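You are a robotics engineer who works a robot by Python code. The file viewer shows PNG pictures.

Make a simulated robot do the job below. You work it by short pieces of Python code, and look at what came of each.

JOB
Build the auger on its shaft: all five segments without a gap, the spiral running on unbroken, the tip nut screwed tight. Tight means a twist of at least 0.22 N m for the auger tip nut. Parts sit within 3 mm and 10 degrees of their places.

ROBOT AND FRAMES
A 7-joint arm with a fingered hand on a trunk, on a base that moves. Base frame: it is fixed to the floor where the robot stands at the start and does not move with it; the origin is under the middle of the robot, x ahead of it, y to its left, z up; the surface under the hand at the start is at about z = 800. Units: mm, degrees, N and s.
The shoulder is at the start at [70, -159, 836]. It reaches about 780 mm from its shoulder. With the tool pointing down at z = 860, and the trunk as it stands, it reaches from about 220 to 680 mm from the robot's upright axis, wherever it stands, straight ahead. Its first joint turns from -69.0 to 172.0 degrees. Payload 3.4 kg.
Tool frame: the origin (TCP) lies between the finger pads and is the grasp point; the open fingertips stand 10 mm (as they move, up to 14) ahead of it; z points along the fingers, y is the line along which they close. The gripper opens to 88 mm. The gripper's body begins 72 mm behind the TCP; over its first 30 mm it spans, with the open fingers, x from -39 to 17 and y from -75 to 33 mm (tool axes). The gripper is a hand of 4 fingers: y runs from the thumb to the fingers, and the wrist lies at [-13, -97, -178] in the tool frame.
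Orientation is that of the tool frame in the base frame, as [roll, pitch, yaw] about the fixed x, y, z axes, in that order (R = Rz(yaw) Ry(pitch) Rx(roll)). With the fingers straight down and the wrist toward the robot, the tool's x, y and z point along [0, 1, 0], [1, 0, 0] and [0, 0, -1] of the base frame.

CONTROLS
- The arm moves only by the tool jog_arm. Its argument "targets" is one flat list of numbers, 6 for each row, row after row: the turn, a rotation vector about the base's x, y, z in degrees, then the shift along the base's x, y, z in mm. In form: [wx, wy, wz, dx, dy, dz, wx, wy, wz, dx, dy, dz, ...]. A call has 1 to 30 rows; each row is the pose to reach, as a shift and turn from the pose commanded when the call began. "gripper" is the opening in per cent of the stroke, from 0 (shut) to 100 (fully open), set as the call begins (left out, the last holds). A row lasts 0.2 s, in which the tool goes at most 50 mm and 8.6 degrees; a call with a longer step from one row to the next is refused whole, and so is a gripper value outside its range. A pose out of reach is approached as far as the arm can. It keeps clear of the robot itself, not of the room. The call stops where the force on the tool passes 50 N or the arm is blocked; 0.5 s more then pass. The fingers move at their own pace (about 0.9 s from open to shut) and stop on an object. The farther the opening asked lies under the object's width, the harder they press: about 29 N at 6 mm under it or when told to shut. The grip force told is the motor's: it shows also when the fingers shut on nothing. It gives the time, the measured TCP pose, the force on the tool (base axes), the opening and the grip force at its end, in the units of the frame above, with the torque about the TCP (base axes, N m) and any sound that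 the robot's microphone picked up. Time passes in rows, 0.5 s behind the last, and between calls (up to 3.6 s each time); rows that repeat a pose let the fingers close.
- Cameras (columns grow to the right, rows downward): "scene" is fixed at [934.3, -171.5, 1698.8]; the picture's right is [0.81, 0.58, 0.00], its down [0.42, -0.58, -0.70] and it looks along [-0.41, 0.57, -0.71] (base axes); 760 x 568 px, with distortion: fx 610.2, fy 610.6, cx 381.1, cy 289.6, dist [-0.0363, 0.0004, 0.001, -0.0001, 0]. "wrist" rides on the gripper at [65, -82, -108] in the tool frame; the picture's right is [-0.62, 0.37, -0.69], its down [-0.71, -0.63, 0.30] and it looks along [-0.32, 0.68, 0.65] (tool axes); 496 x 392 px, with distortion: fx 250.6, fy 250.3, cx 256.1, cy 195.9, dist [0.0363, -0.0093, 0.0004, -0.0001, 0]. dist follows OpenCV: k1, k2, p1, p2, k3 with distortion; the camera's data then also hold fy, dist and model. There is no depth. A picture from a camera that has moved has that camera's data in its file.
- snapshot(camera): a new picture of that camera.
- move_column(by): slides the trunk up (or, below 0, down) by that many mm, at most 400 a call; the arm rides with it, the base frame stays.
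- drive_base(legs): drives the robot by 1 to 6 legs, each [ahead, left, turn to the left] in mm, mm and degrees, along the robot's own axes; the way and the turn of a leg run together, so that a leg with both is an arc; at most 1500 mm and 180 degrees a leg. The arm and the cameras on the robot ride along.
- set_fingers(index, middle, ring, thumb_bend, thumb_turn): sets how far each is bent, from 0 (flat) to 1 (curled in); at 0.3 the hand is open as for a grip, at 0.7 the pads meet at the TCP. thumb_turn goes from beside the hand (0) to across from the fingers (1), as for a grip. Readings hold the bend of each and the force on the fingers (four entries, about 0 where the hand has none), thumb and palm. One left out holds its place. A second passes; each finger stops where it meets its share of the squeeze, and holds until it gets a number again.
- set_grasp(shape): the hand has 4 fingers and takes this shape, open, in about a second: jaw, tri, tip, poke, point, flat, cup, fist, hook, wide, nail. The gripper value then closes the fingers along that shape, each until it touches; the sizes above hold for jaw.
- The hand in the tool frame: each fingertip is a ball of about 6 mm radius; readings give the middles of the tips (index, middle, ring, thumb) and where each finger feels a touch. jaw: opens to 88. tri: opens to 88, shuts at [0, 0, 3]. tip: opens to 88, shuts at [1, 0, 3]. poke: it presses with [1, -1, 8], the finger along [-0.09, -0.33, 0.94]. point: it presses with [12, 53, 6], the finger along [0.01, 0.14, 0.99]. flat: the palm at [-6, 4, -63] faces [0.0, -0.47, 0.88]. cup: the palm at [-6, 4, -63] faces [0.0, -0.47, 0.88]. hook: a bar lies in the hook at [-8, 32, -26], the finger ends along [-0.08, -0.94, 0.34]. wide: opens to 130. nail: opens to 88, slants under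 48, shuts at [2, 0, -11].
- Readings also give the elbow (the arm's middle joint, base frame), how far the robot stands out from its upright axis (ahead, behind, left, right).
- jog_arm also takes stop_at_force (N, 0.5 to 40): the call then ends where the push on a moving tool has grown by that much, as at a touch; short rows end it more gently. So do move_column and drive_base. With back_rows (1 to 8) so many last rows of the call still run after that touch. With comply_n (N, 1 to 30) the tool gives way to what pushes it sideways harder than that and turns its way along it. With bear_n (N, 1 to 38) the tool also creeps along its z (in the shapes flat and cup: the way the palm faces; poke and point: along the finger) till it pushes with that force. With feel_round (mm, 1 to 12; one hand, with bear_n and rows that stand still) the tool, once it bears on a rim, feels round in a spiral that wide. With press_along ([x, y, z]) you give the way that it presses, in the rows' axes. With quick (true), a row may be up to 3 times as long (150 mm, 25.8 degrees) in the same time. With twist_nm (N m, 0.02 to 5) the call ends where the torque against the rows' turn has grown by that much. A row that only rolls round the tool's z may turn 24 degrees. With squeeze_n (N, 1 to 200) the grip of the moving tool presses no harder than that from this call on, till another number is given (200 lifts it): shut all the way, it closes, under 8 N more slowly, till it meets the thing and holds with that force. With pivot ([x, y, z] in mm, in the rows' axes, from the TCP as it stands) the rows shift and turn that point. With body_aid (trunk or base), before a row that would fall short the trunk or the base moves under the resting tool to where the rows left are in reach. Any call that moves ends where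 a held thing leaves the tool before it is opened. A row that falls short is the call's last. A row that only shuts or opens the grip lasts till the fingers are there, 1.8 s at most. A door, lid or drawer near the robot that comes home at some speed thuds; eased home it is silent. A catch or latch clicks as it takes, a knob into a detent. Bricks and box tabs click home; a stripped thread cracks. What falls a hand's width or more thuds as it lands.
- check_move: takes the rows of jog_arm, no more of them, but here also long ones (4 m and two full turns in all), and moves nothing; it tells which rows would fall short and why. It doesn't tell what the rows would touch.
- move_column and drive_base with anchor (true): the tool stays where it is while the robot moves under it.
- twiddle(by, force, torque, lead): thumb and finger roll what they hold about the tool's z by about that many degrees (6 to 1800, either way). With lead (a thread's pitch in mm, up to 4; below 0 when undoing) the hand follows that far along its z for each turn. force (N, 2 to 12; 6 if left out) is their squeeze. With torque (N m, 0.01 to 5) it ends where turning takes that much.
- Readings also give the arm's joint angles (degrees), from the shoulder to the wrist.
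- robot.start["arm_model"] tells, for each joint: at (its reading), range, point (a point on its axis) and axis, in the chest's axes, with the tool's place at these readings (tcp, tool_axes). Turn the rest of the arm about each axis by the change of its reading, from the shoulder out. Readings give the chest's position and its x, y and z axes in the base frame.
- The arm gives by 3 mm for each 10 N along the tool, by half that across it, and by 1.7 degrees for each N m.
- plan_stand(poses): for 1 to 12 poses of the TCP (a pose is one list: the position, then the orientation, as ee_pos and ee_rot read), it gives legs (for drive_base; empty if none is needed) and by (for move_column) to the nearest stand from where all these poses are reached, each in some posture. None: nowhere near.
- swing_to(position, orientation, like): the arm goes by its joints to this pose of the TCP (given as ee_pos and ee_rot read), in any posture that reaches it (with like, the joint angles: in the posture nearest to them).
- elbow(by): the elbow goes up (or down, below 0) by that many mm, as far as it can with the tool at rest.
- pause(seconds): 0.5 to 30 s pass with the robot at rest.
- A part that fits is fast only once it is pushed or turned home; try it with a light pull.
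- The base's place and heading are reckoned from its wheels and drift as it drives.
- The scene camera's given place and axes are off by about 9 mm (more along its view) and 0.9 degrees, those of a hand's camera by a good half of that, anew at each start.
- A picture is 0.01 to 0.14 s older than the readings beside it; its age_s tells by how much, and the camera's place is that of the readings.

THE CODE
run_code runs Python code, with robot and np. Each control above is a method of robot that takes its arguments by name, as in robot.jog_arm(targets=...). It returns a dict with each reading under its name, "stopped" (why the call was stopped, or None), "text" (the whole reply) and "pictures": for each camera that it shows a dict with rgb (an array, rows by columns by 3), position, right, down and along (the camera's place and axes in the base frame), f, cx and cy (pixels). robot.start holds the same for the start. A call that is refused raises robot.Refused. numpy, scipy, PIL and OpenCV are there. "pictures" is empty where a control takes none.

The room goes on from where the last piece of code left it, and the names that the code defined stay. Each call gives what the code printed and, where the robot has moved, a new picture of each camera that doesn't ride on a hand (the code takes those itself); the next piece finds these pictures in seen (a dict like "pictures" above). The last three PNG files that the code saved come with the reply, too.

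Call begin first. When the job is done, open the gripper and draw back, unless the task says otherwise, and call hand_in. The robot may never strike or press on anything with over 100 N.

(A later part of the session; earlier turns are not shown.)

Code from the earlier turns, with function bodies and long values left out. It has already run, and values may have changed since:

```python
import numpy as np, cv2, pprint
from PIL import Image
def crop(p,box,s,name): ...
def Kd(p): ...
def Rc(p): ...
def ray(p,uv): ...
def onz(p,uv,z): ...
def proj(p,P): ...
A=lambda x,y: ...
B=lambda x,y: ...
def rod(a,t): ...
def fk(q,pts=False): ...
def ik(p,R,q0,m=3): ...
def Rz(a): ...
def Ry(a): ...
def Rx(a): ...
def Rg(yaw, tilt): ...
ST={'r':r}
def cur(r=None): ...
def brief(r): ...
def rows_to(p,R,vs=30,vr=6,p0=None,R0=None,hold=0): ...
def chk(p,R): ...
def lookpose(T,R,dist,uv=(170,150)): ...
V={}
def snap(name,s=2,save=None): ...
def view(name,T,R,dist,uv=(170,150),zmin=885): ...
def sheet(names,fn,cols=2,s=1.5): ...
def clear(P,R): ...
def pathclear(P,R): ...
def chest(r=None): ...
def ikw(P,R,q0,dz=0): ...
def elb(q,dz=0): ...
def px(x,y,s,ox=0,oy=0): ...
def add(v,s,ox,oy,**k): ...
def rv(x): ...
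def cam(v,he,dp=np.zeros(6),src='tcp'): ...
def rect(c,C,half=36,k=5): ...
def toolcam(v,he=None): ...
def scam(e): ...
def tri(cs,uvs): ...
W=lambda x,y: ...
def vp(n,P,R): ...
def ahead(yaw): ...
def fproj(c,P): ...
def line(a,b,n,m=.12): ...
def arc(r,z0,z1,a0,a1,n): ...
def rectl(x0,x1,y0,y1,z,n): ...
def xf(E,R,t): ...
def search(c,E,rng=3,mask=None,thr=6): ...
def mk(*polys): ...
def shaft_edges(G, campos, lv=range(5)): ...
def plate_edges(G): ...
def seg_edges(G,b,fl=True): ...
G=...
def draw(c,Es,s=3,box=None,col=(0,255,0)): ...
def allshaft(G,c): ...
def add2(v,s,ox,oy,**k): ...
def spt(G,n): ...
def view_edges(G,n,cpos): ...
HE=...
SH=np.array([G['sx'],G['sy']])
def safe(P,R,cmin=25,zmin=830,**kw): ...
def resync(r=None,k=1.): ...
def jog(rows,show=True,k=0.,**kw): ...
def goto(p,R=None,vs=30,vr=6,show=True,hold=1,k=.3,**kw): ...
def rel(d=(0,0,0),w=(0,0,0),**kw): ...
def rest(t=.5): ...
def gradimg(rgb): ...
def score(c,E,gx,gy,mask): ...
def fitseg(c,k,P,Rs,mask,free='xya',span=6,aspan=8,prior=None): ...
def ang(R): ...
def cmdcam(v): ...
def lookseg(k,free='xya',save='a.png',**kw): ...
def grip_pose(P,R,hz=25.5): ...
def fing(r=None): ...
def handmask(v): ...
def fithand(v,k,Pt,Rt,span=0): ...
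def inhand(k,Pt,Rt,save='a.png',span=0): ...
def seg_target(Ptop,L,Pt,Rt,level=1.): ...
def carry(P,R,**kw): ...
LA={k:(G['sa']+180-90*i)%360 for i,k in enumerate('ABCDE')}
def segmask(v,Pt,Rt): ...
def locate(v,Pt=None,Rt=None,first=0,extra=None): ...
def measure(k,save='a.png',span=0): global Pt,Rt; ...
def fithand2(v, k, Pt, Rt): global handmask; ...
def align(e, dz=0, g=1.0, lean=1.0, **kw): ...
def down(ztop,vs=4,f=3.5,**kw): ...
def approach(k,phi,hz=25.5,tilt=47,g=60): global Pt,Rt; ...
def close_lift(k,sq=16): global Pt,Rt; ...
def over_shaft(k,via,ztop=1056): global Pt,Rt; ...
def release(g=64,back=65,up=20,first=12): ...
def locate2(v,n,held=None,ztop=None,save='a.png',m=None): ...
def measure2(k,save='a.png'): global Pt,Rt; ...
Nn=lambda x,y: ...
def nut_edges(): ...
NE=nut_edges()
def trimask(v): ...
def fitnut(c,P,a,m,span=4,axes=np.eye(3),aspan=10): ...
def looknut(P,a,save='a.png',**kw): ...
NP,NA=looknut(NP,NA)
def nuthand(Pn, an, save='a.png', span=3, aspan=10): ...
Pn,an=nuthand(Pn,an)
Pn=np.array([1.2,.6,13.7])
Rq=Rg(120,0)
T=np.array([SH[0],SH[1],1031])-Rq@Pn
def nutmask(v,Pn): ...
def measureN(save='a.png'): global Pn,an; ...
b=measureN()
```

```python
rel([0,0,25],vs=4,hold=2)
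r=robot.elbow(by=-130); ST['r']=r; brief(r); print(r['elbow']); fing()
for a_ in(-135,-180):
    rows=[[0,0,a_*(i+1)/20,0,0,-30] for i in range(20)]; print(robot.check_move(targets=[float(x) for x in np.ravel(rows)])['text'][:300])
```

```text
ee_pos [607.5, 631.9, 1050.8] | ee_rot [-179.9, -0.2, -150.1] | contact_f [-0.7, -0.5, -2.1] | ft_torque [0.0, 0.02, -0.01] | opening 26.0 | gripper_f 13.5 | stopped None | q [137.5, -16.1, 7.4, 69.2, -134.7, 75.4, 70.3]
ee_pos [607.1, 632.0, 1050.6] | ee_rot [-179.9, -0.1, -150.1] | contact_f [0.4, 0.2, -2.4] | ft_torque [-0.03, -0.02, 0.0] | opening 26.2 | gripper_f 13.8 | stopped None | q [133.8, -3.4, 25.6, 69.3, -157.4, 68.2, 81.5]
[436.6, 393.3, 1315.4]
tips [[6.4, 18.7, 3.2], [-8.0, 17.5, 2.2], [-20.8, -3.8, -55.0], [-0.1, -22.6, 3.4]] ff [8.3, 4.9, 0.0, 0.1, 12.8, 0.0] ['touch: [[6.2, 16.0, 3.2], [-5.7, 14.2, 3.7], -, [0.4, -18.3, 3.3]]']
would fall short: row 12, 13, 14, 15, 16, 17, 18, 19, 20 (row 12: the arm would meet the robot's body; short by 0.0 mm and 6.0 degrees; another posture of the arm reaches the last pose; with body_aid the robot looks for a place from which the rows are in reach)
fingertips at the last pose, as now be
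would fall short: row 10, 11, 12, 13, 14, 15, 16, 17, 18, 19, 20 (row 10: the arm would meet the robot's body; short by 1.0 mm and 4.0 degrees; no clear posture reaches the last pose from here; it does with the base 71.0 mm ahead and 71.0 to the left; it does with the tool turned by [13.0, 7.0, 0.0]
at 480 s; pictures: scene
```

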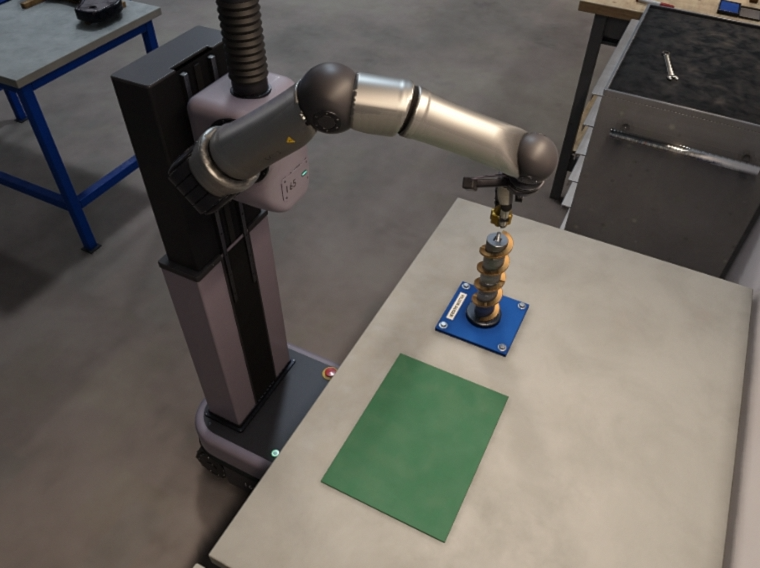

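```python
c0,C0=chest(); print(c0)
for du,dv,dz in[(0,180,0),(20,220,0),(20,220,60)]:
  c=c0+C0@[du,dv,dz]
  for q0 in(ST['r']['joint angles'],[120,20,40,80,0,-60,-90]):
    q=np.array(q0,float); print(du,dv,dz)
    for yaw in range(120,-91,-15):
        q,e=ik(C0.T@([SH[0],SH[1],1015]-c),C0.T@Rg(yaw,0),q)
        if yaw%45==30: print('   ',yaw,round(e,1),q.round())
```

```text
[ 130.2  472.5 1141.4]
0 180 0
    120 0.0 [ 136.   13.   10.   79. -161.   73.   62.]
    75 0.0 [ 150.   12.    2.  102. -143.   41.   82.]
    30 0.0 [ 159.    1.    2.  118. -121.   12.  106.]
    -15 27.3 [ 162.  -20.    1.  122. -132.    3.  169.]
    -60 0.0 [148.  -4.  23. 100. -54. -63. 123.]
0 180 0
    120 0.0 [ 129.   30.   34.   79.   -9.  -71. -100.]
    75 0.0 [146.  31.  19. 102.  -2. -35. -69.]
    30 0.0 [159.   8.   6. 118.  18.  -7. -38.]
    -15 0.0 [162. -20.   5. 117. -25. -14.  63.]
    -60 0.0 [153. -20.  10. 100. -32. -52. 109.]
20 220 0
    120 0.0 [ 140.   16.    4.   85. -161.   73.   56.]
    75 0.0 [ 154.   14.   -4.  106. -142.   43.   76.]
    30 0.0 [ 162.    6.   -3.  122. -119.   12.   96.]
    -15 12.7 [ 164.  -20.   -3.  126. -136.    5.  169.]
    -60 0.0 [153.  -1.  18. 109. -56. -58. 123.]
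20 220 0
    120 0.0 [ 133.   37.   31.   85.  -12.  -72. -102.]
    75 0.0 [152.  37.  14. 106.  -6. -37. -70.]
    30 0.0 [163.  15.   2. 122.  13.  -7. -41.]
    -15 0.0 [164. -20.  -1. 124.  -4.  -8.  39.]
    -60 0.0 [157. -20.   6. 109. -30. -45. 105.]
20 220 60
    120 0.0 [ 133.   17.    5.   86. -161.   66.   52.]
    75 0.0 [ 145.   19.   -1.  107. -141.   35.   70.]
    30 0.0 [ 152.   26.    7.  123. -123.   -8.   87.]
    -15 0.0 [ 148.   19.   19.  125. -106.  -41.  119.]
    -60 0.0 [140.   9.  26. 110. -74. -63. 138.]
20 220 60
    120 0.0 [ 126.   37.   30.   86.  -13.  -65. -106.]
    75 0.0 [143.  38.  14. 107.  -5. -29. -77.]
    30 0.0 [152.  21.   4. 123.  18.   4. -51.]
    -15 0.0 [154. -20.  -1. 125.  60.   5. -23.]
    -60 0.0 [145.  -6.  15. 110. 122.  50. -50.]
at 480 s; pictures: none, as the robot has not moved
```

```python
carry(ST['cp']+[0,0,25],Rg(80,0))
r=robot.move_column(by=55,anchor=True); ST['r']=r; brief(r)
r=robot.drive_base(legs=[[0,200,0]],anchor=True); ST['r']=r; brief(r); print(r['robot x, y, heading'],r['elbow']); fing(); resync()
for a_ in(45,-100,-140):
    rows=[[0,0,a_*(i+1)/20,0,0,-55] for i in range(20)]; print(robot.check_move(targets=[float(x) for x in np.ravel(rows)])['text'][:200])
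v=snap('last'); c=cam(v,HE)
E=xf(np.vstack([arc(G['Rh'],0,0,0,355,60),arc(3.2,16,16,0,330,12),rectl(-6.5,6.5,-6.5,6.5,0,5)]),Rz(LA['E']),[SH[0],SH[1],G['sz']+160])
Image.fromarray(draw(c,np.vstack([E,xf(plate_edges(G),Rz(G['sa']),[SH[0],SH[1],G['sz']])]),3)).save('a.png')
```

```text
ee_pos [609.0, 633.2, 1075.6] | ee_rot [179.9, 0.0, 169.9] | contact_f [0.3, -0.4, -2.5] | ft_torque [0.01, 0.0, -0.03] | opening 26.4 | gripper_f 14.3 | stopped None | q [152.6, -10.8, 15.3, 90.1, -134.6, 45.0, 100.0]
tips [[6.4, 18.7, 3.2], [-8.0, 17.5, 2.2], [-20.8, -3.8, -55.0], [-0.1, -22.6, 3.4]] ff [7.8, 4.8, 0.0, 0.0, 12.7, 0.1] ['mean force: [0.25, -0.24, -1.99]', 'touch: [[7.0, 15.0, 3.4], [-5.0, 14.6, 3.2], -, [-0.3, -17.3, 3.1]]']
ee_pos [608.6, 631.8, 1075.2] | ee_rot [179.9, -0.1, 170.0] | contact_f [-0.2, 0.5, -1.1] | ft_torque [0.04, 0.05, -0.01] | opening 26.5 | gripper_f 13.8 | stopped None | q [146.6, -9.2, 17.2, 93.5, -132.9, 36.9, 93.8]
ee_pos [606.2, 631.5, 1075.1] | ee_rot [179.9, 0.0, 169.8] | contact_f [-0.1, 0.5, -2.1] | ft_torque [0.03, 0.01, -0.02] | opening 26.5 | gripper_f 14.6 | stopped None | q [149.6, 11.9, -1.0, 99.1, -143.0, 47.7, 77.2]
[97.8, 668.6, 9.5] [360.6, 494.5, 1418.3]
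tips [[6.4, 18.7, 3.2], [-8.0, 17.5, 2.2], [-20.8, -3.8, -55.0], [-0.1, -22.6, 3.4]] ff [8.1, 4.6, 0.1, 0.0, 12.6, 0.0] ['touch: [[6.7, 15.2, 3.4], [-5.0, 14.4, 2.9], -, [0.1, -18.0, 3.1]]']
every row is in reach
fingertips at the last pose, as now bent (base frame): [[591.0, 643.0, 1017.0], [604.0, 651.0, 1017.0], [627.0, 640.0, 1075.0], [620.0, 613.0, 1017.0]]
every row is in reach
fingertips at the last pose, as now bent (base frame): [[628.0, 631.0, 1017.0], [622.0, 618.0, 1017.0], [596.0, 613.0, 1075.0], [587.0, 639.0, 1017.0]]
every row is in reach
fingertips at the last pose, as now bent (base frame): [[623.0, 618.0, 1017.0], [609.0, 612.0, 1017.0], [587.0, 625.0, 1075.0], [596.0, 651.0, 1017.0]]
at 490 s; pictures: scene, a.png
```

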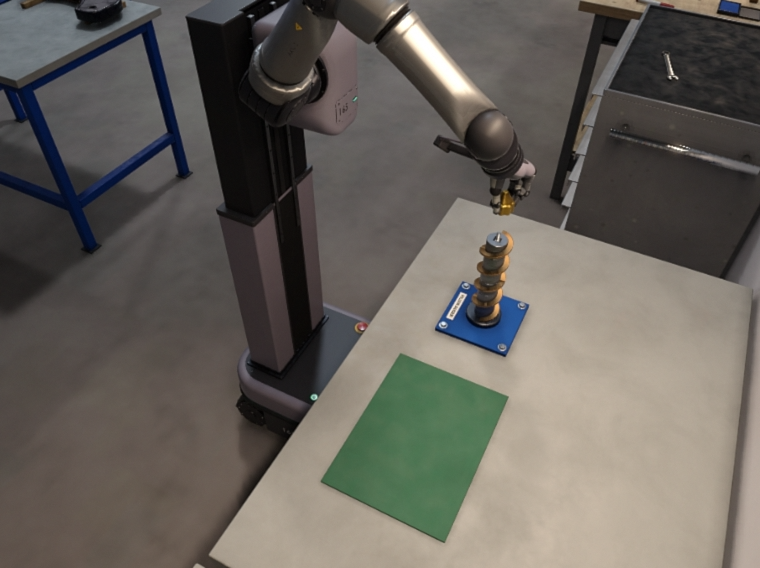

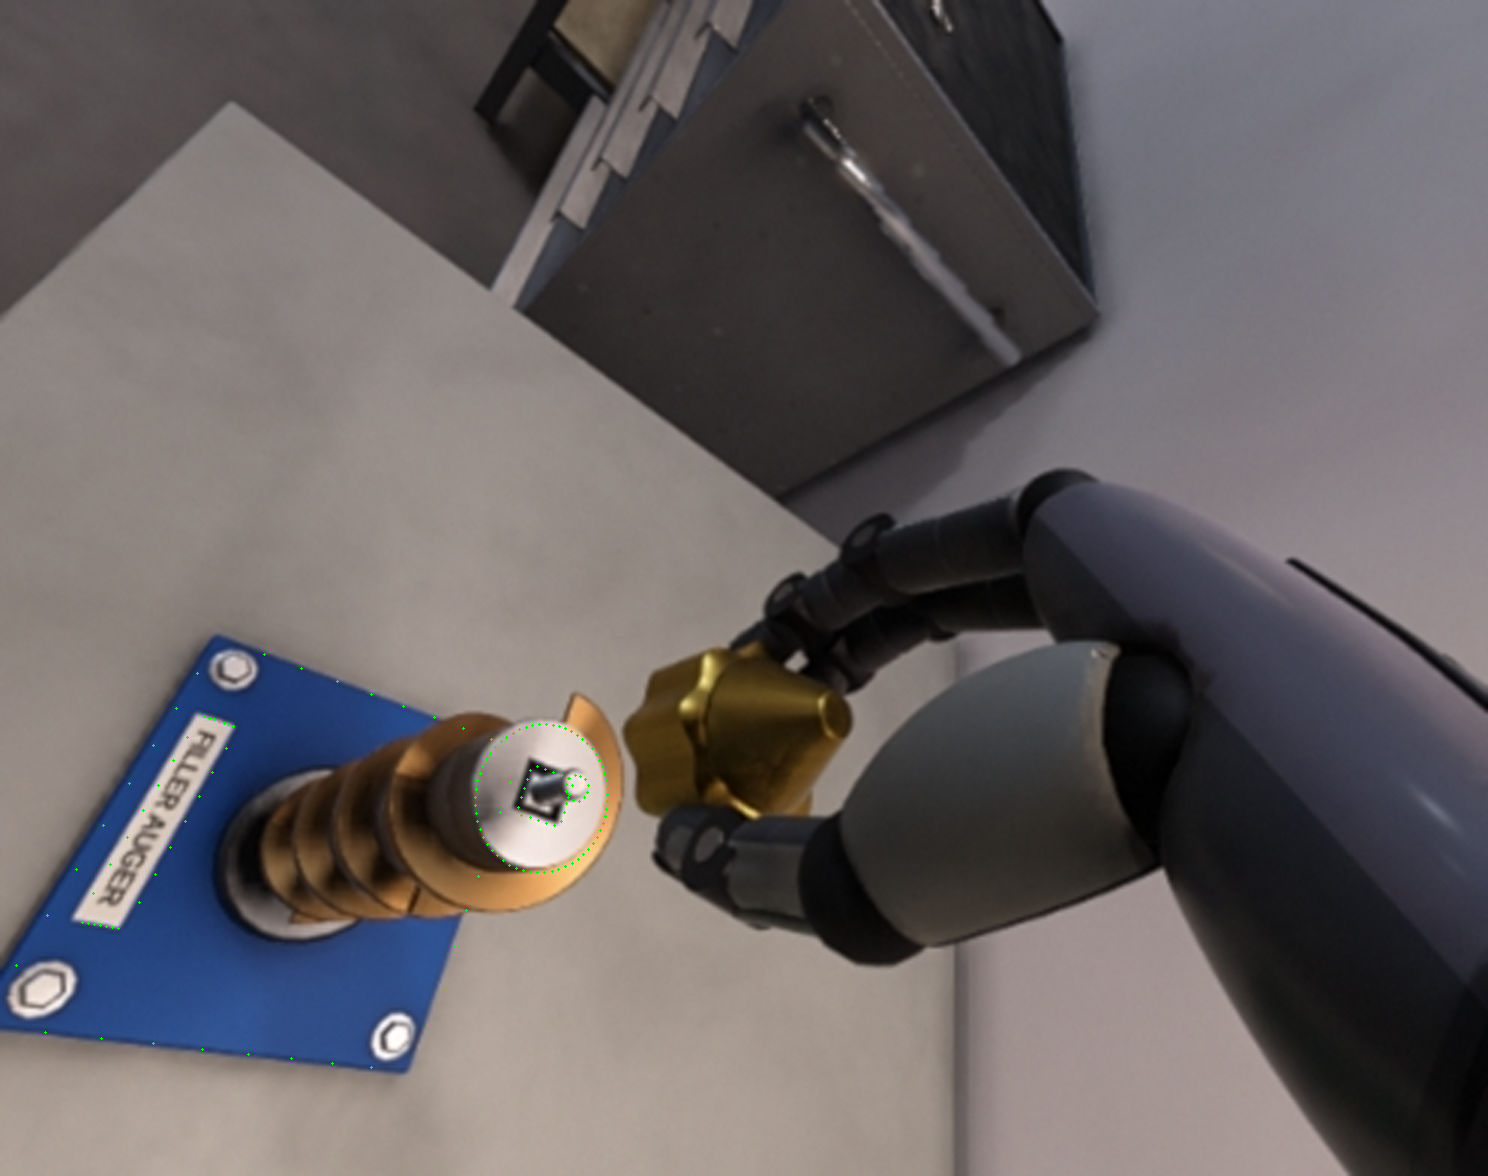

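```python
rel([0,0,-35],vs=8,show=False)
for yaw in(20,-55,20,120):
    Rq=Rg(yaw,0); T=np.array([SH[0],SH[1],1026])-Rq@Pn
    r=goto(T,Rq,vr=5,k=0,hold=2); b=measureN('a.png' if yaw==120 else None); print('  cmd',ST['cp']+Rq@Pn-[SH[0],SH[1],0])
fing()
```

```text
ee_pos [607.7, 628.6, 1039.6] | ee_rot [-179.9, -0.3, 110.0] | contact_f [-0.4, 0.2, -2.4] | ft_torque [-0.02, -0.02, -0.02] | opening 26.0 | gripper_f 14.0 | stopped None | q [155.0, 9.2, 5.9, 119.9, -103.0, -3.3, 89.6]
nut in hand [ 1.5  0.5 13.7] 23.3
nut bottom [   2.    -0.5 1023.9] kin [   0.6   -1.4 1025.9] (array([ 1.3,  1. , -2. , -0.1, -0. , -0.1]), 94, 0.51)
  cmd [   0.2    0.5 1026. ]
ee_pos [606.4, 630.8, 1039.1] | ee_rot [-179.9, 0.2, 34.8] | contact_f [-0.3, -0.3, -2.6] | ft_torque [-0.01, -0.02, -0.02] | opening 25.4 | gripper_f 14.1 | stopped None | q [147.3, -6.0, 17.5, 105.2, -55.9, -52.4, 122.2]
nut in hand [ 1.5 -1.6 13.7] 29.4
nut bottom [  -0.4    2.7 1023.4] kin [  -0.3    1.3 1025.4] (array([-0. ,  1.4, -2. , -0.1,  0.1,  0.1]), 89, 0.46)
  cmd [  -1.2    1.7 1026. ]
ee_pos [611.1, 630.9, 1040.1] | ee_rot [-180.0, 0.0, 110.1] | contact_f [0.3, 0.8, -1.6] | ft_torque [-0.02, -0.02, 0.01] | opening 25.4 | gripper_f 14.0 | stopped None | q [154.5, 7.9, 5.5, 119.1, -103.8, -2.4, 91.0]
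nut in hand [ 1.7  0.4 13.7] 25.0
nut bottom [   4.4    1.7 1023.9] kin [   3.9    1.  1026.4] (array([ 0.5,  0.8, -2.5, -0.2,  0.1, -0.1]), 93, 0.45)
  cmd [   1.8    0.9 1026. ]
ee_pos [609.4, 631.4, 1039.7] | ee_rot [179.7, -0.1, -150.1] | contact_f [0.4, -0.6, -1.7] | ft_torque [-0.01, -0.02, 0.02] | opening 25.2 | gripper_f 13.5 | stopped None | q [132.8, 2.7, -6.0, 78.5, -143.7, 76.7, 47.3]
nut in hand [ 1.7  0.2 13.7] 24.0
nut bottom [   2.1   -0.4 1024.5] kin [   0.8   -0.8 1026. ] (array([ 1.3,  0.4, -1.5,  0.2, -0. , -0. ]), 84, 0.46)
  cmd [   0.    -0.2 1026. ]
tips [[6.4, 18.7, 3.2], [-8.0, 17.5, 2.2], [-20.8, -3.8, -55.0], [0.3, -20.9, 2.4]] ff [7.9, 5.3, 0.0, 0.1, 12.4, 0.0] ['mean force: [-0.27, -0.24, -2.11]', 'touch: [[5.8, 16.7, 3.2], [-4.3, 14.8, 4.5], -, [-0.1, -17.2, 2.7]]']
at 507 s; pictures: scene, a.png
```

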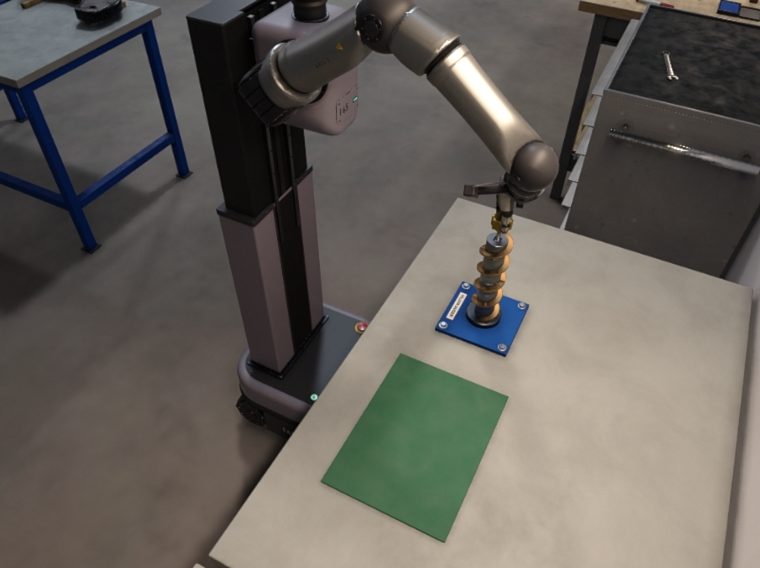

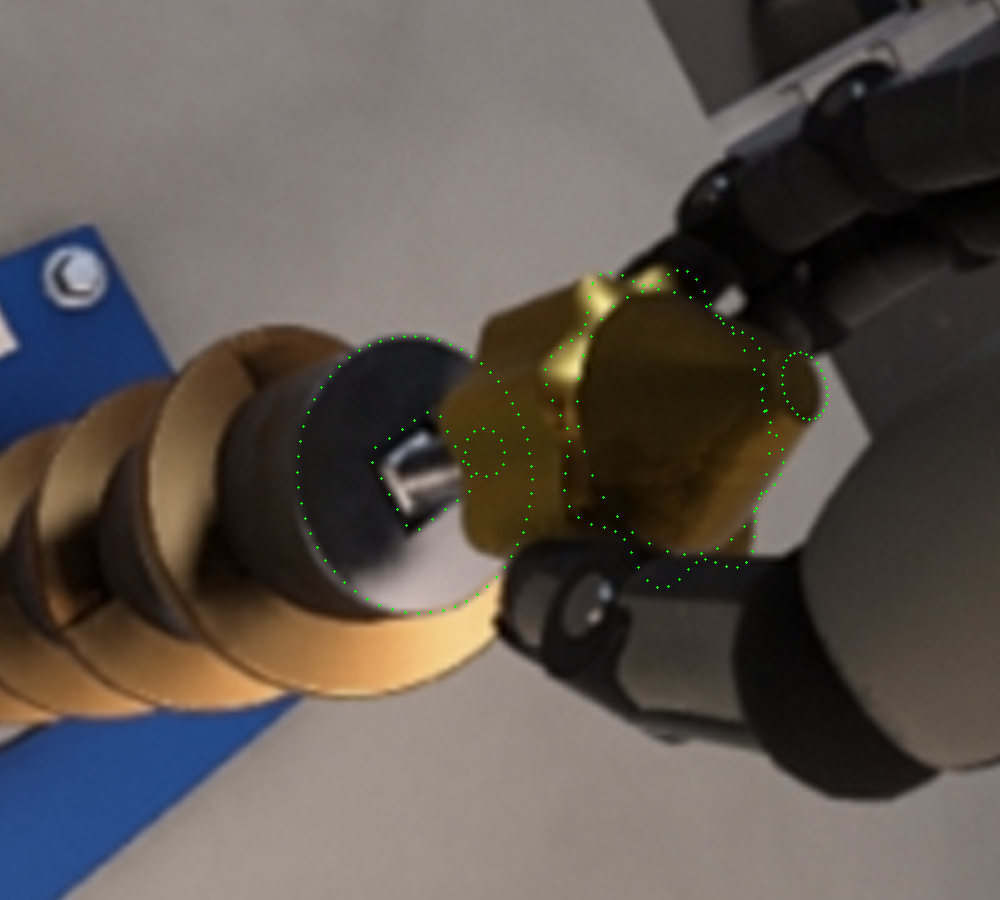

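```python
AX0=SH+[-1.9,-.1]; Pn=np.array([1.5,.3,13.7])
Rq=Rg(120,0); goto(np.r_[AX0,1016]-Rq@Pn,Rq,vs=3,k=0,hold=2,stop_at_force=3)
b=measureN(None)
rel([-b[0]*.7,-b[1]*.7,0],hold=2,show=False)
r=jog([[0,0,0,0,0,-i*.5] for i in range(1,26)],stop_at_force=4); rest(); fing(); print(ST['cp'])
b=measureN(None)
r=jog([[0]*6]*8,bear_n=4); fing(); b=measureN()
```

```text
ee_pos [609.2, 633.4, 1030.1] | ee_rot [179.7, -0.1, -150.2] | contact_f [-0.8, 0.3, -1.7] | ft_torque [-0.02, -0.02, 0.06] | opening 25.2 | gripper_f 14.0 | stopped None | q [131.9, 2.6, -5.9, 79.2, -143.3, 75.3, 46.5]
nut in hand [ 1.8  0.1 13.7] 24.7
nut bottom [   0.7    0.5 1014.5] kin [   0.6    1.  1016.4] (array([ 0.1, -0.6, -1.9,  0.2, -0.1, -0. ]), 74, 0.31)
ee_pos [607.6, 632.1, 1015.6] | ee_rot [179.8, -0.1, -150.2] | contact_f [1.8, -0.6, -1.6] | ft_torque [-0.01, -0.02, 0.01] | opening 25.3 | gripper_f 14.0 | stopped None | q [130.6, 2.7, -6.0, 79.7, -142.8, 73.9, 45.2]
tips [[7.1, 18.5, 3.6], [-7.8, 17.2, 4.0], [-20.8, -3.8, -55.0], [0.2, -20.8, 2.4]] ff [7.5, 5.2, 0.0, 0.0, 13.5, 0.1] ['mean force: [2.63, 0.19, -1.55]', 'touch: [[6.5, 16.0, 3.0], [-5.9, 14.1, 4.5], -, [0.2, -16.8, 3.3]]']
[ 606.   631.7 1017.2]
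nut in hand [ 2.   0.2 13.7] 24.2
nut bottom [  -0.1   -0.2 1000.4] kin [  -1.3   -0.4 1001.8] (array([ 1.2,  0.1, -1.4,  0.3,  0. ,  0. ]), 62, 0.31)
ee_pos [608.0, 633.5, 1013.4] | ee_rot [179.7, 0.0, -150.2] | contact_f [2.9, 2.8, 2.0] | ft_torque [-0.01, -0.03, -0.02] | opening 25.3 | gripper_f 13.9 | stopped None | q [130.2, 2.7, -6.1, 79.6, -142.7, 73.8, 45.0]
tips [[7.1, 18.5, 3.6], [-8.4, 17.8, 2.5], [-20.8, -3.8, -55.0], [-0.5, -21.2, 3.3]] ff [9.0, 5.8, 0.0, 0.0, 13.7, 0.1] ['mean force: [2.96, 1.15, 0.74]', 'touch: [[6.0, 15.8, 3.1], [-5.8, 14.7, 3.7], -, [0.0, -17.1, 2.9]]']
nut in hand [ 1.3  0.4 13.7] 24.0
nut bottom [  0.6   0.7 998.6] kin [ -0.3   1.6 999.7] (array([ 0.8, -1. , -1.1,  0.2, -0. ,  0. ]), 59, 0.31)
at 517 s; pictures: scene, a.png
```

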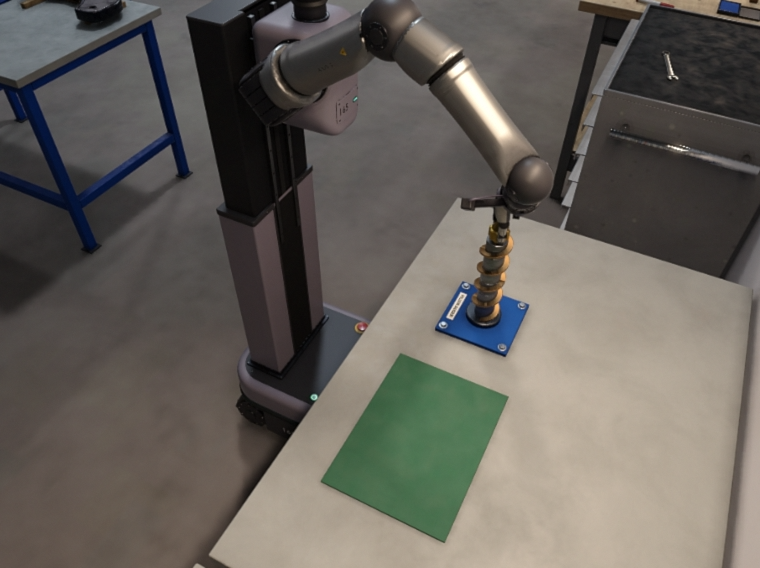

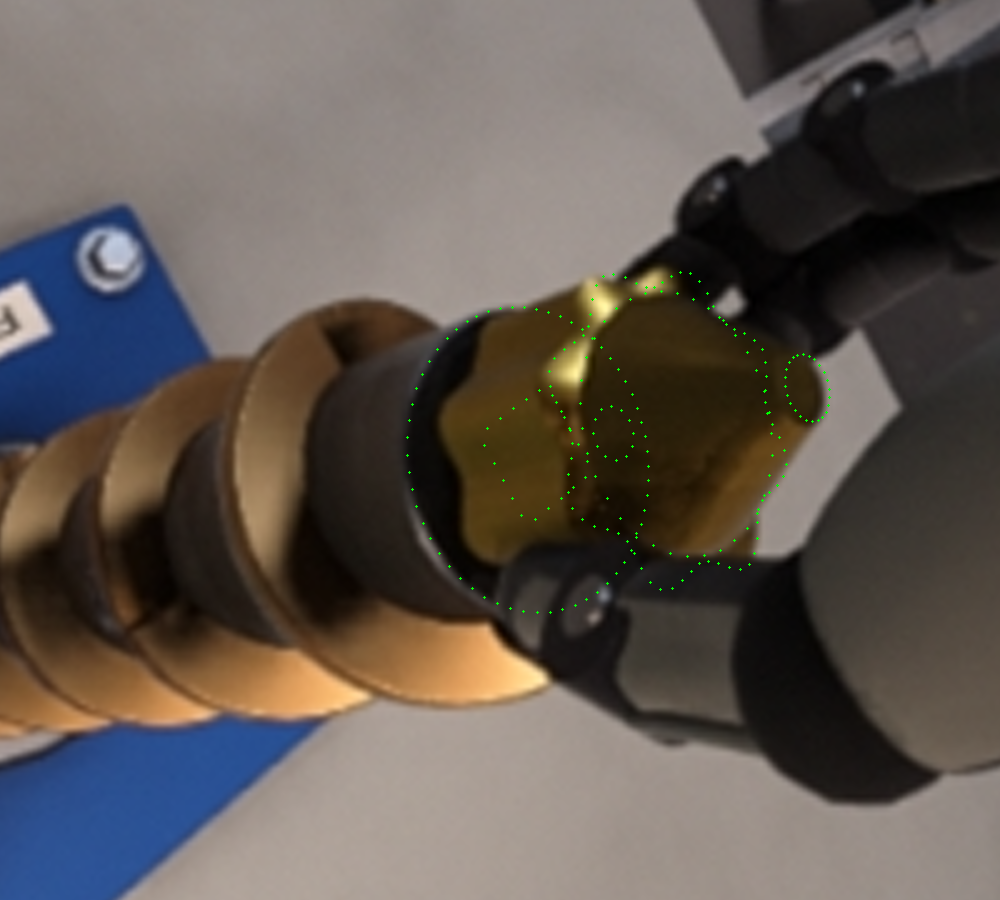

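```python
def zsync(): ST['cp'][2]=ST['r']['ee_pos'][2]
def turn(a,step=6,hold=2,dz=0,**kw):
    off=ST['cR']@Pn*[1,1,0]; n=int(np.ceil(abs(a)/step)); rows=[]
    for i in range(1,n+1):
        t=a*i/n; rows.append(np.r_[0,0,t,off-Rz(t)@off+[0,0,dz*i/n]])
    rows=(rows+[rows[-1]]*hold)[:30]
    r=jog(rows,**kw)
    if 'bear_n' in kw: zsync()
    fing(); return r
zsync(); rel([.9,.4,0],hold=3); fing()
r=turn(-90,step=5,bear_n=3,twist_nm=.15)
b=measureN()
```

```text
ee_pos [608.1, 633.5, 1013.2] | ee_rot [179.7, 0.0, -150.2] | contact_f [3.1, 1.8, 4.4] | ft_torque [-0.01, 0.01, 0.03] | opening 25.3 | gripper_f 14.2 | stopped None | q [130.1, 2.7, -6.1, 79.3, -142.6, 73.8, 45.0]
tips [[7.1, 18.5, 3.6], [-8.4, 17.8, 2.5], [-20.8, -3.8, -55.0], [-0.5, -21.2, 3.3]] ff [9.2, 5.2, 0.1, 0.0, 13.7, 0.0] ['mean force: [1.89, 1.45, 3.05]', 'touch: [[5.8, 15.8, 3.2], [-6.5, 14.9, 4.7], -, [0.0, -17.4, 2.3]]']
ee_pos [607.2, 628.9, 1013.5] | ee_rot [179.9, -0.3, 119.8] | contact_f [4.1, -0.5, 0.4] | ft_torque [0.03, -0.04, -0.01] | opening 26.0 | gripper_f 14.0 | stopped None | q [150.3, -3.3, -4.0, 118.8, -76.7, 17.9, 60.9]
tips [[7.1, 18.5, 3.6], [-8.4, 17.8, 2.5], [-20.8, -3.8, -55.0], [-0.7, -20.4, 1.7]] ff [9.4, 6.5, 0.0, 0.0, 12.7, 0.0] ['mean force: [4.2, -1.58, 0.86]', 'touch: [[7.2, 16.3, 2.8], [-6.1, 15.9, 4.1], -, [-0.6, -17.7, 2.7]]']
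nut in hand [ 1.2  1.2 13.7] 25.9
nut bottom [  2.7  -0.3 995.8] kin [  0.7  -1.  999.8] (array([ 2.1,  0.7, -4. , -0.1,  0. ,  0. ]), 73, 0.45)
at 522 s; pictures: scene, a.png
```

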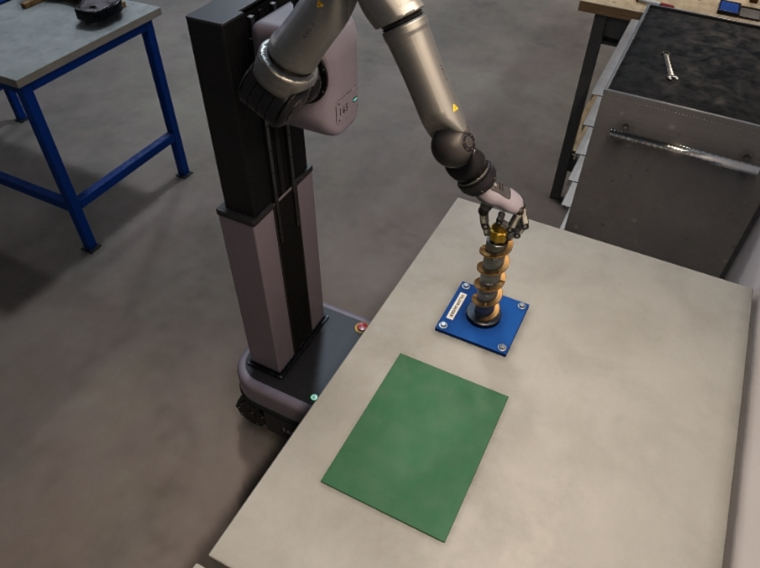

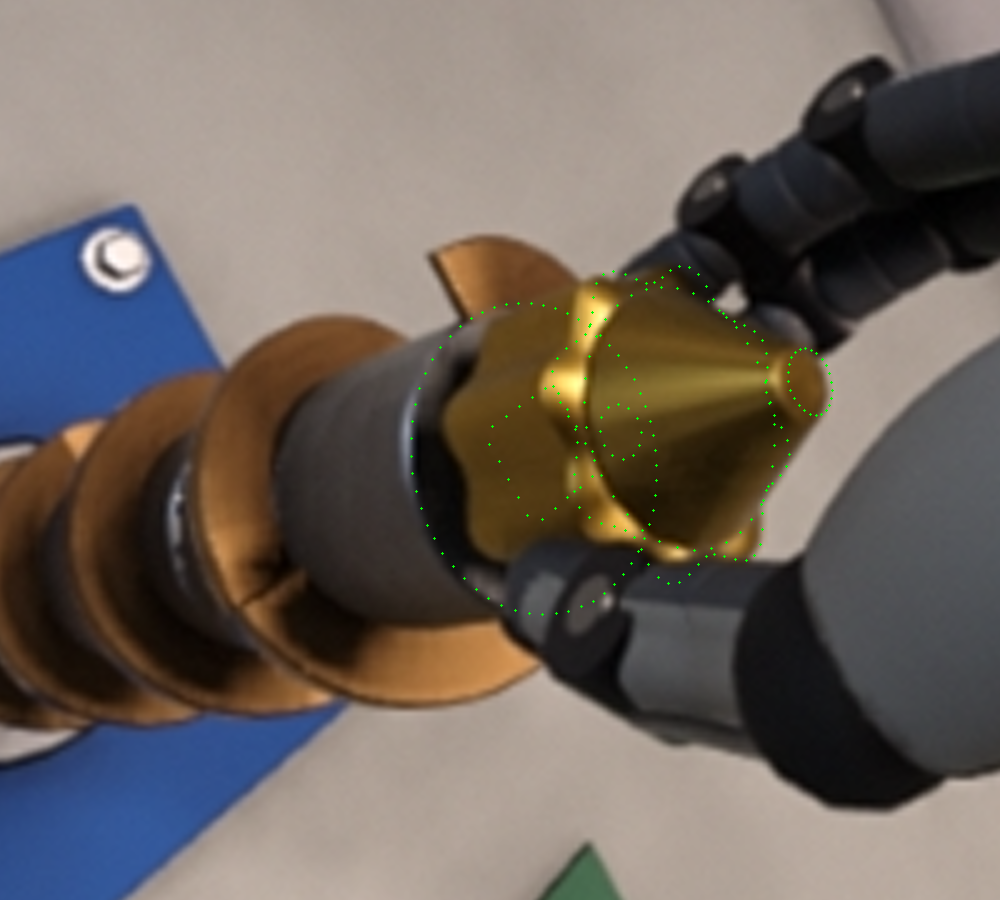

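```python
def mf():
    m=ST['r'].get('mean force'); return np.array(m if m is not None else ST['r']['contact_force'])
def relax(g=.3):
    f=mf(); d=np.clip(f[:2]*g,-1.5,1.5); rel([d[0],d[1],0],hold=3,show=False); print('relax',d,'->',mf())
relax()
r=turn(-90,step=5,bear_n=3,twist_nm=.15); relax()
b=measureN(); print(ST['cp'],ST['cp']+ST['cR']@Pn)
```

```text
relax [ 1.3 -0.5] -> [ 1.6 -0.4 -0.4]
ee_pos [607.2, 629.2, 1012.9] | ee_rot [-179.8, -0.1, 88.1] | contact_f [1.6, -1.9, 1.3] | ft_torque [-0.01, -0.02, 0.01] | opening 26.6 | gripper_f 14.1 | stopped None | q [152.2, -20.0, -2.4, 120.7, -45.8, 5.8, 71.7]
tips [[7.1, 18.5, 3.6], [-8.4, 17.8, 2.5], [-20.8, -3.8, -55.0], [-0.4, -20.2, 1.9]] ff [8.9, 6.2, 0.1, 0.0, 12.8, 0.0] ['touch: [[6.3, 16.4, 2.4], [-6.5, 14.7, 4.0], -, [-0.2, -17.4, 2.2]]']
relax [ 0.5 -0.6] -> [-0.1 -2.6  1.7]
nut in hand [ 1.5  0.7 13.7] 23.3
nut bottom [  2.6  -1.9 994.9] kin [  1.2  -1.1 999.1] (array([ 1.4, -0.8, -4.2, -0.1,  0.1, -0. ]), 75, 0.58)
[ 606.9  630.  1012.9] [607.6 631.5 999.2]
at 526 s; pictures: scene, a.png
```

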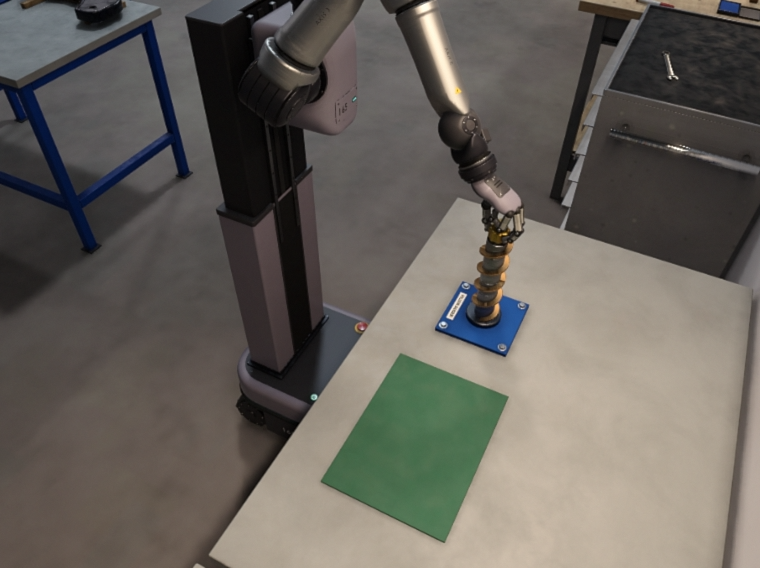

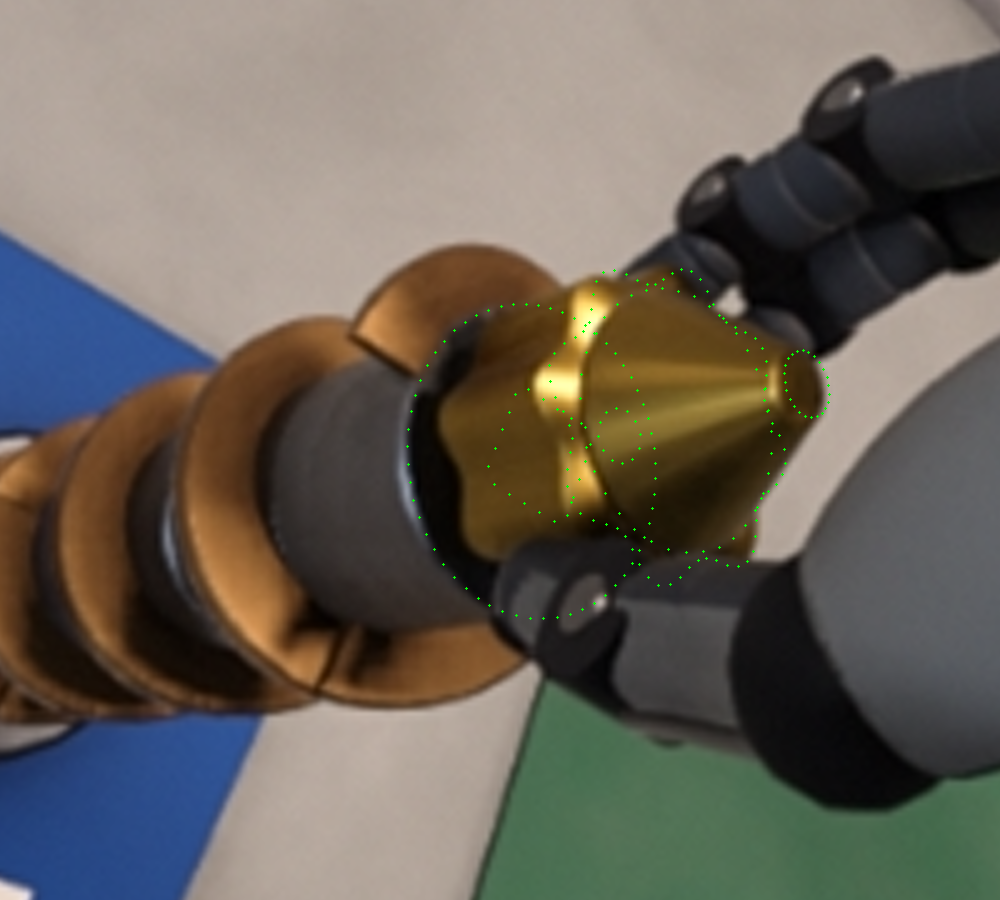

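```python
print(r['text'][:600])
rel([0,0,2.5],vs=.5,hold=3,stop_at_force=5); fing(); rest(); fing()
```

```text
time: 524.7
ee_pos: [607.2, 629.2, 1012.9]
ee_rot: [-179.8, -0.1, 88.1]
contact_force: [1.6, -1.9, 1.3]
ft_torque: [-0.01, -0.02, 0.01]
opening: 26.6
gripper_force: 14.1
shape: tri
bend: [0.59, 0.6, 1.0, 0.6, 1.0]
finger forces: [8.9, 6.2, 0.1, 0.0, 12.8, 0.0]
fingertips: [[7.1, 18.5, 3.6], [-8.4, 17.8, 2.5], [-20.8, -3.8, -55.0], [-0.4, -20.2, 1.9]]
touch: [[6.3, 16.4, 2.4], [-6.5, 14.7, 4.0], -, [-0.2, -17.4, 2.2]]
joint angles: [152.2, -20.0, -2.4, 120.7, -45.8, 5.8, 71.7]
elbow: [320.0, 644.4, 1414.8]
out of reach, approached as far as the arm can: row 7 (row 7: the arm would meet the robo
ee_pos [607.6, 628.7, 1013.1] | ee_rot [-179.8, 0.0, 88.1] | contact_f [0.0, -1.8, -0.8] | ft_torque [0.01, -0.05, -0.01] | opening 26.6 | gripper_f 13.9 | stopped stopped in row 4: the arm was blocked (arm near the robot's body); the commanded pose is now the measured one | q [152.2, -19.6, -2.3, 120.6, -46.0, 5.5, 71.6]
tips [[7.1, 18.5, 3.6], [-8.0, 16.6, 3.1], [-20.8, -3.8, -55.0], [0.7, -21.2, 2.2]] ff [8.5, 4.9, 0.1, 0.1, 12.9, 0.1] ['touch: [[6.8, 16.5, 2.1], [-6.0, 13.3, 4.1], -, [0.4, -17.5, 1.9]]']
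tips [[7.1, 18.5, 3.6], [-6.7, 17.3, 3.2], [-20.8, -3.8, -55.0], [1.1, -21.0, 2.9]] ff [8.2, 6.7, 0.0, 0.0, 12.8, 0.1] ['mean force: [-0.11, -1.86, -0.64]', 'touch: [[7.0, 16.3, 2.3], [-4.7, 14.8, 4.8], -, [1.0, -16.3, 2.3]]']
at 527 s; pictures: scene
```

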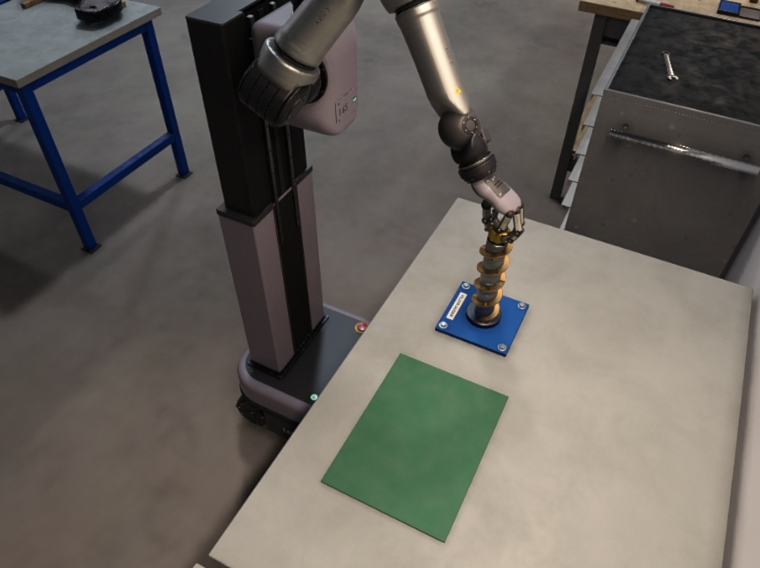

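```python
resync()
r=jog([[0]*6]*2,gripper=58)
r=turn(90,step=6); print([l for l in r['text'].split('\n') if 'reach' in l])
b=measureN(); print(ST['cp'],ST['cp']+ST['cR']@Pn)
```

```text
ee_pos [608.2, 628.7, 1012.3] | ee_rot [-179.7, 0.0, 88.1] | contact_f [0.4, 0.4, -0.4] | ft_torque [0.0, 0.0, 0.02] | opening 50.6 | gripper_f 0.1 | stopped None | q [152.0, -19.6, -2.3, 120.5, -46.0, 5.5, 71.6]
ee_pos [608.9, 629.6, 1011.8] | ee_rot [-179.9, 0.0, 178.1] | contact_f [-0.3, -0.7, -0.3] | ft_torque [-0.03, -0.01, 0.04] | opening 50.6 | gripper_f 0.0 | stopped None | q [138.3, 4.0, -7.7, 95.3, -128.8, 53.7, 57.5]
tips [[7.6, 31.9, 3.2], [-6.2, 31.2, 2.9], [-21.0, -6.3, -47.3], [0.0, -31.3, 2.7]] ff [0.1, 0.0, 0.0, 0.0, 0.1, 0.0] ['mean force: [-0.08, -0.46, 0.21]']
[]
nut in hand [ 2.5  1.7 13.7] 27.6
nut bottom [  1.2   0.4 996.8] kin [ -0.5  -0.3 998.1] (array([ 1.7,  0.7, -1.3,  0.1, -0.1,  0.4]), 57, 0.29)
[ 610.2  628.2 1013.9] [ 607.7  630.  1000.2]
at 532 s; pictures: scene, a.png
```

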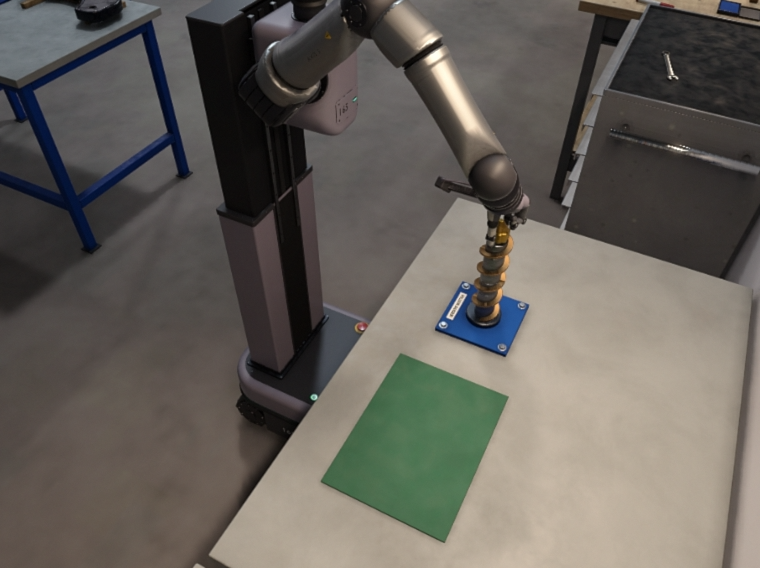

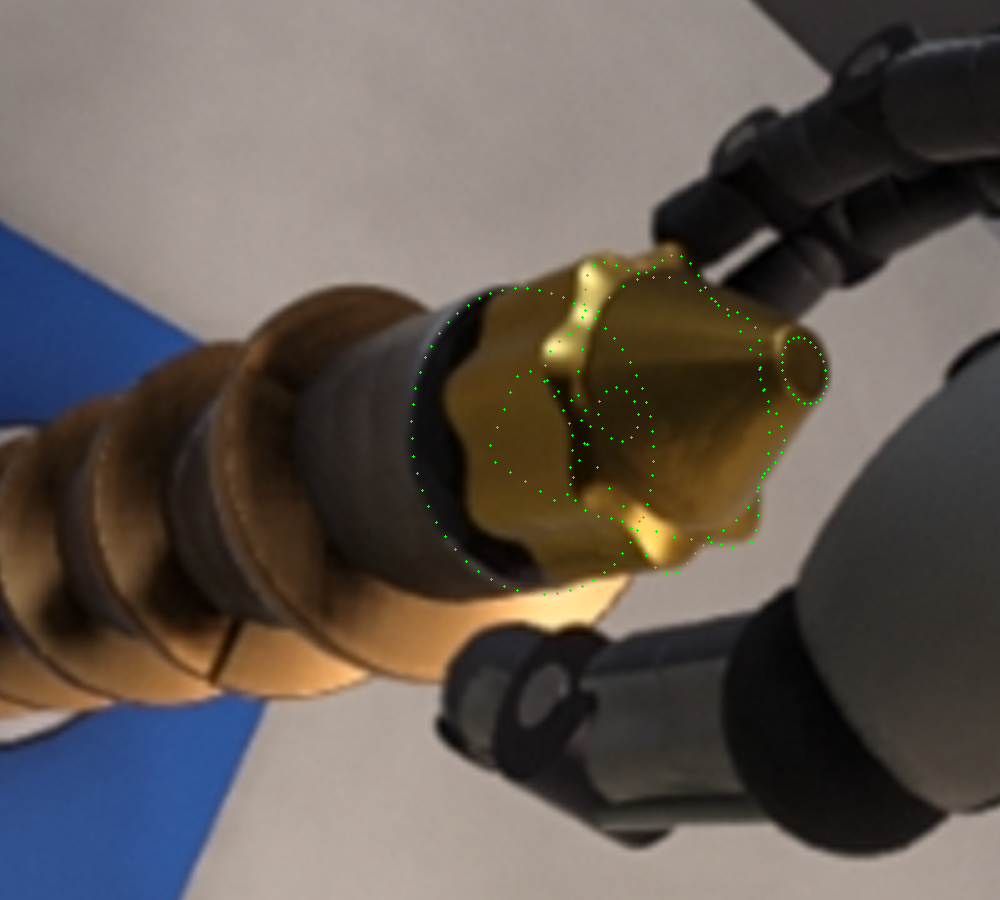

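```python
GP=np.array([1.2,.5,13.7])
d=ST['cR']@[1.4,.8,0]; rel(d,hold=1,show=False); Pn=GP.copy()
turn(4,show=False)
r=jog([[0]*6]*3,gripper=0,squeeze_n=14); fing(); relax()
z0=ST['cp'][2]
r=turn(-62,step=5,bear_n=3,twist_nm=.15); relax(); print(ST['cp']+ST['cR']@Pn)
rel([0,0,3],vs=.5,hold=3,stop_at_force=6); rest(); fing()
```

```text
tips [[7.6, 31.9, 3.2], [-6.2, 31.2, 2.9], [-21.0, -6.3, -47.3], [0.0, -31.3, 2.7]] ff [0.1, 0.1, 0.1, 0.0, 0.0, 0.1] ['mean force: [-0.43, -0.01, -0.1]']
ee_pos [608.9, 631.6, 1012.1] | ee_rot [180.0, 0.0, -178.0] | contact_f [1.9, 1.4, 0.5] | ft_torque [-0.01, -0.04, -0.02] | opening 27.9 | gripper_f 10.6 | stopped None | q [137.5, 3.9, -7.5, 93.7, -130.5, 56.2, 56.1]
tips [[7.0, 20.5, 2.8], [-6.7, 19.0, 2.9], [-21.2, -5.2, -53.9], [-0.2, -20.3, 2.3]] ff [4.8, 5.2, 0.1, 0.1, 9.0, 0.0] ['mean force: [0.33, 0.72, -0.03]', 'touch: [[7.6, 17.1, 2.5], [-5.1, 16.9, 2.6], -, [1.1, -17.0, 1.8]]']
relax [0.1 0.2] -> [1.5 1.3 0.2]
ee_pos [607.8, 628.8, 1011.7] | ee_rot [-179.9, -0.1, 119.9] | contact_f [2.6, -1.8, 2.2] | ft_torque [0.02, 0.0, 0.01] | opening 27.3 | gripper_f 13.6 | stopped None | q [150.1, -0.1, -2.2, 118.5, -76.4, 14.5, 58.7]
tips [[6.9, 19.6, 3.1], [-8.1, 17.4, 2.8], [-20.6, -2.8, -54.9], [0.4, -20.4, 1.9]] ff [7.4, 7.0, 0.0, 0.0, 12.4, 0.0] ['mean force: [2.45, -1.94, 2.53]', 'touch: [[7.5, 16.3, 2.8], [-5.7, 15.8, 4.3], -, [0.1, -16.1, 1.7]]']
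relax [ 0.7 -0.6] -> [ 0.8 -1.5  3. ]
[608.4 629.2 998. ]
ee_pos [607.8, 627.9, 1013.3] | ee_rot [-179.9, -0.1, 120.0] | contact_f [-0.2, -1.8, -2.3] | ft_torque [0.0, 0.02, -0.05] | opening 26.0 | gripper_f 14.1 | stopped None | q [150.3, 0.6, -1.8, 118.4, -78.2, 13.8, 60.0]
tips [[7.9, 20.0, 3.1], [-8.1, 17.4, 2.8], [-20.6, -2.8, -54.9], [-0.2, -20.4, 1.4]] ff [7.1, 4.8, 0.1, 0.0, 13.0, 0.0] ['mean force: [-1.38, -2.03, -3.74]', 'touch: [[6.6, 16.3, 2.5], [-5.0, 15.1, 3.5], -, [1.7, -16.8, 2.3]]']
at 544 s; pictures: scene
```

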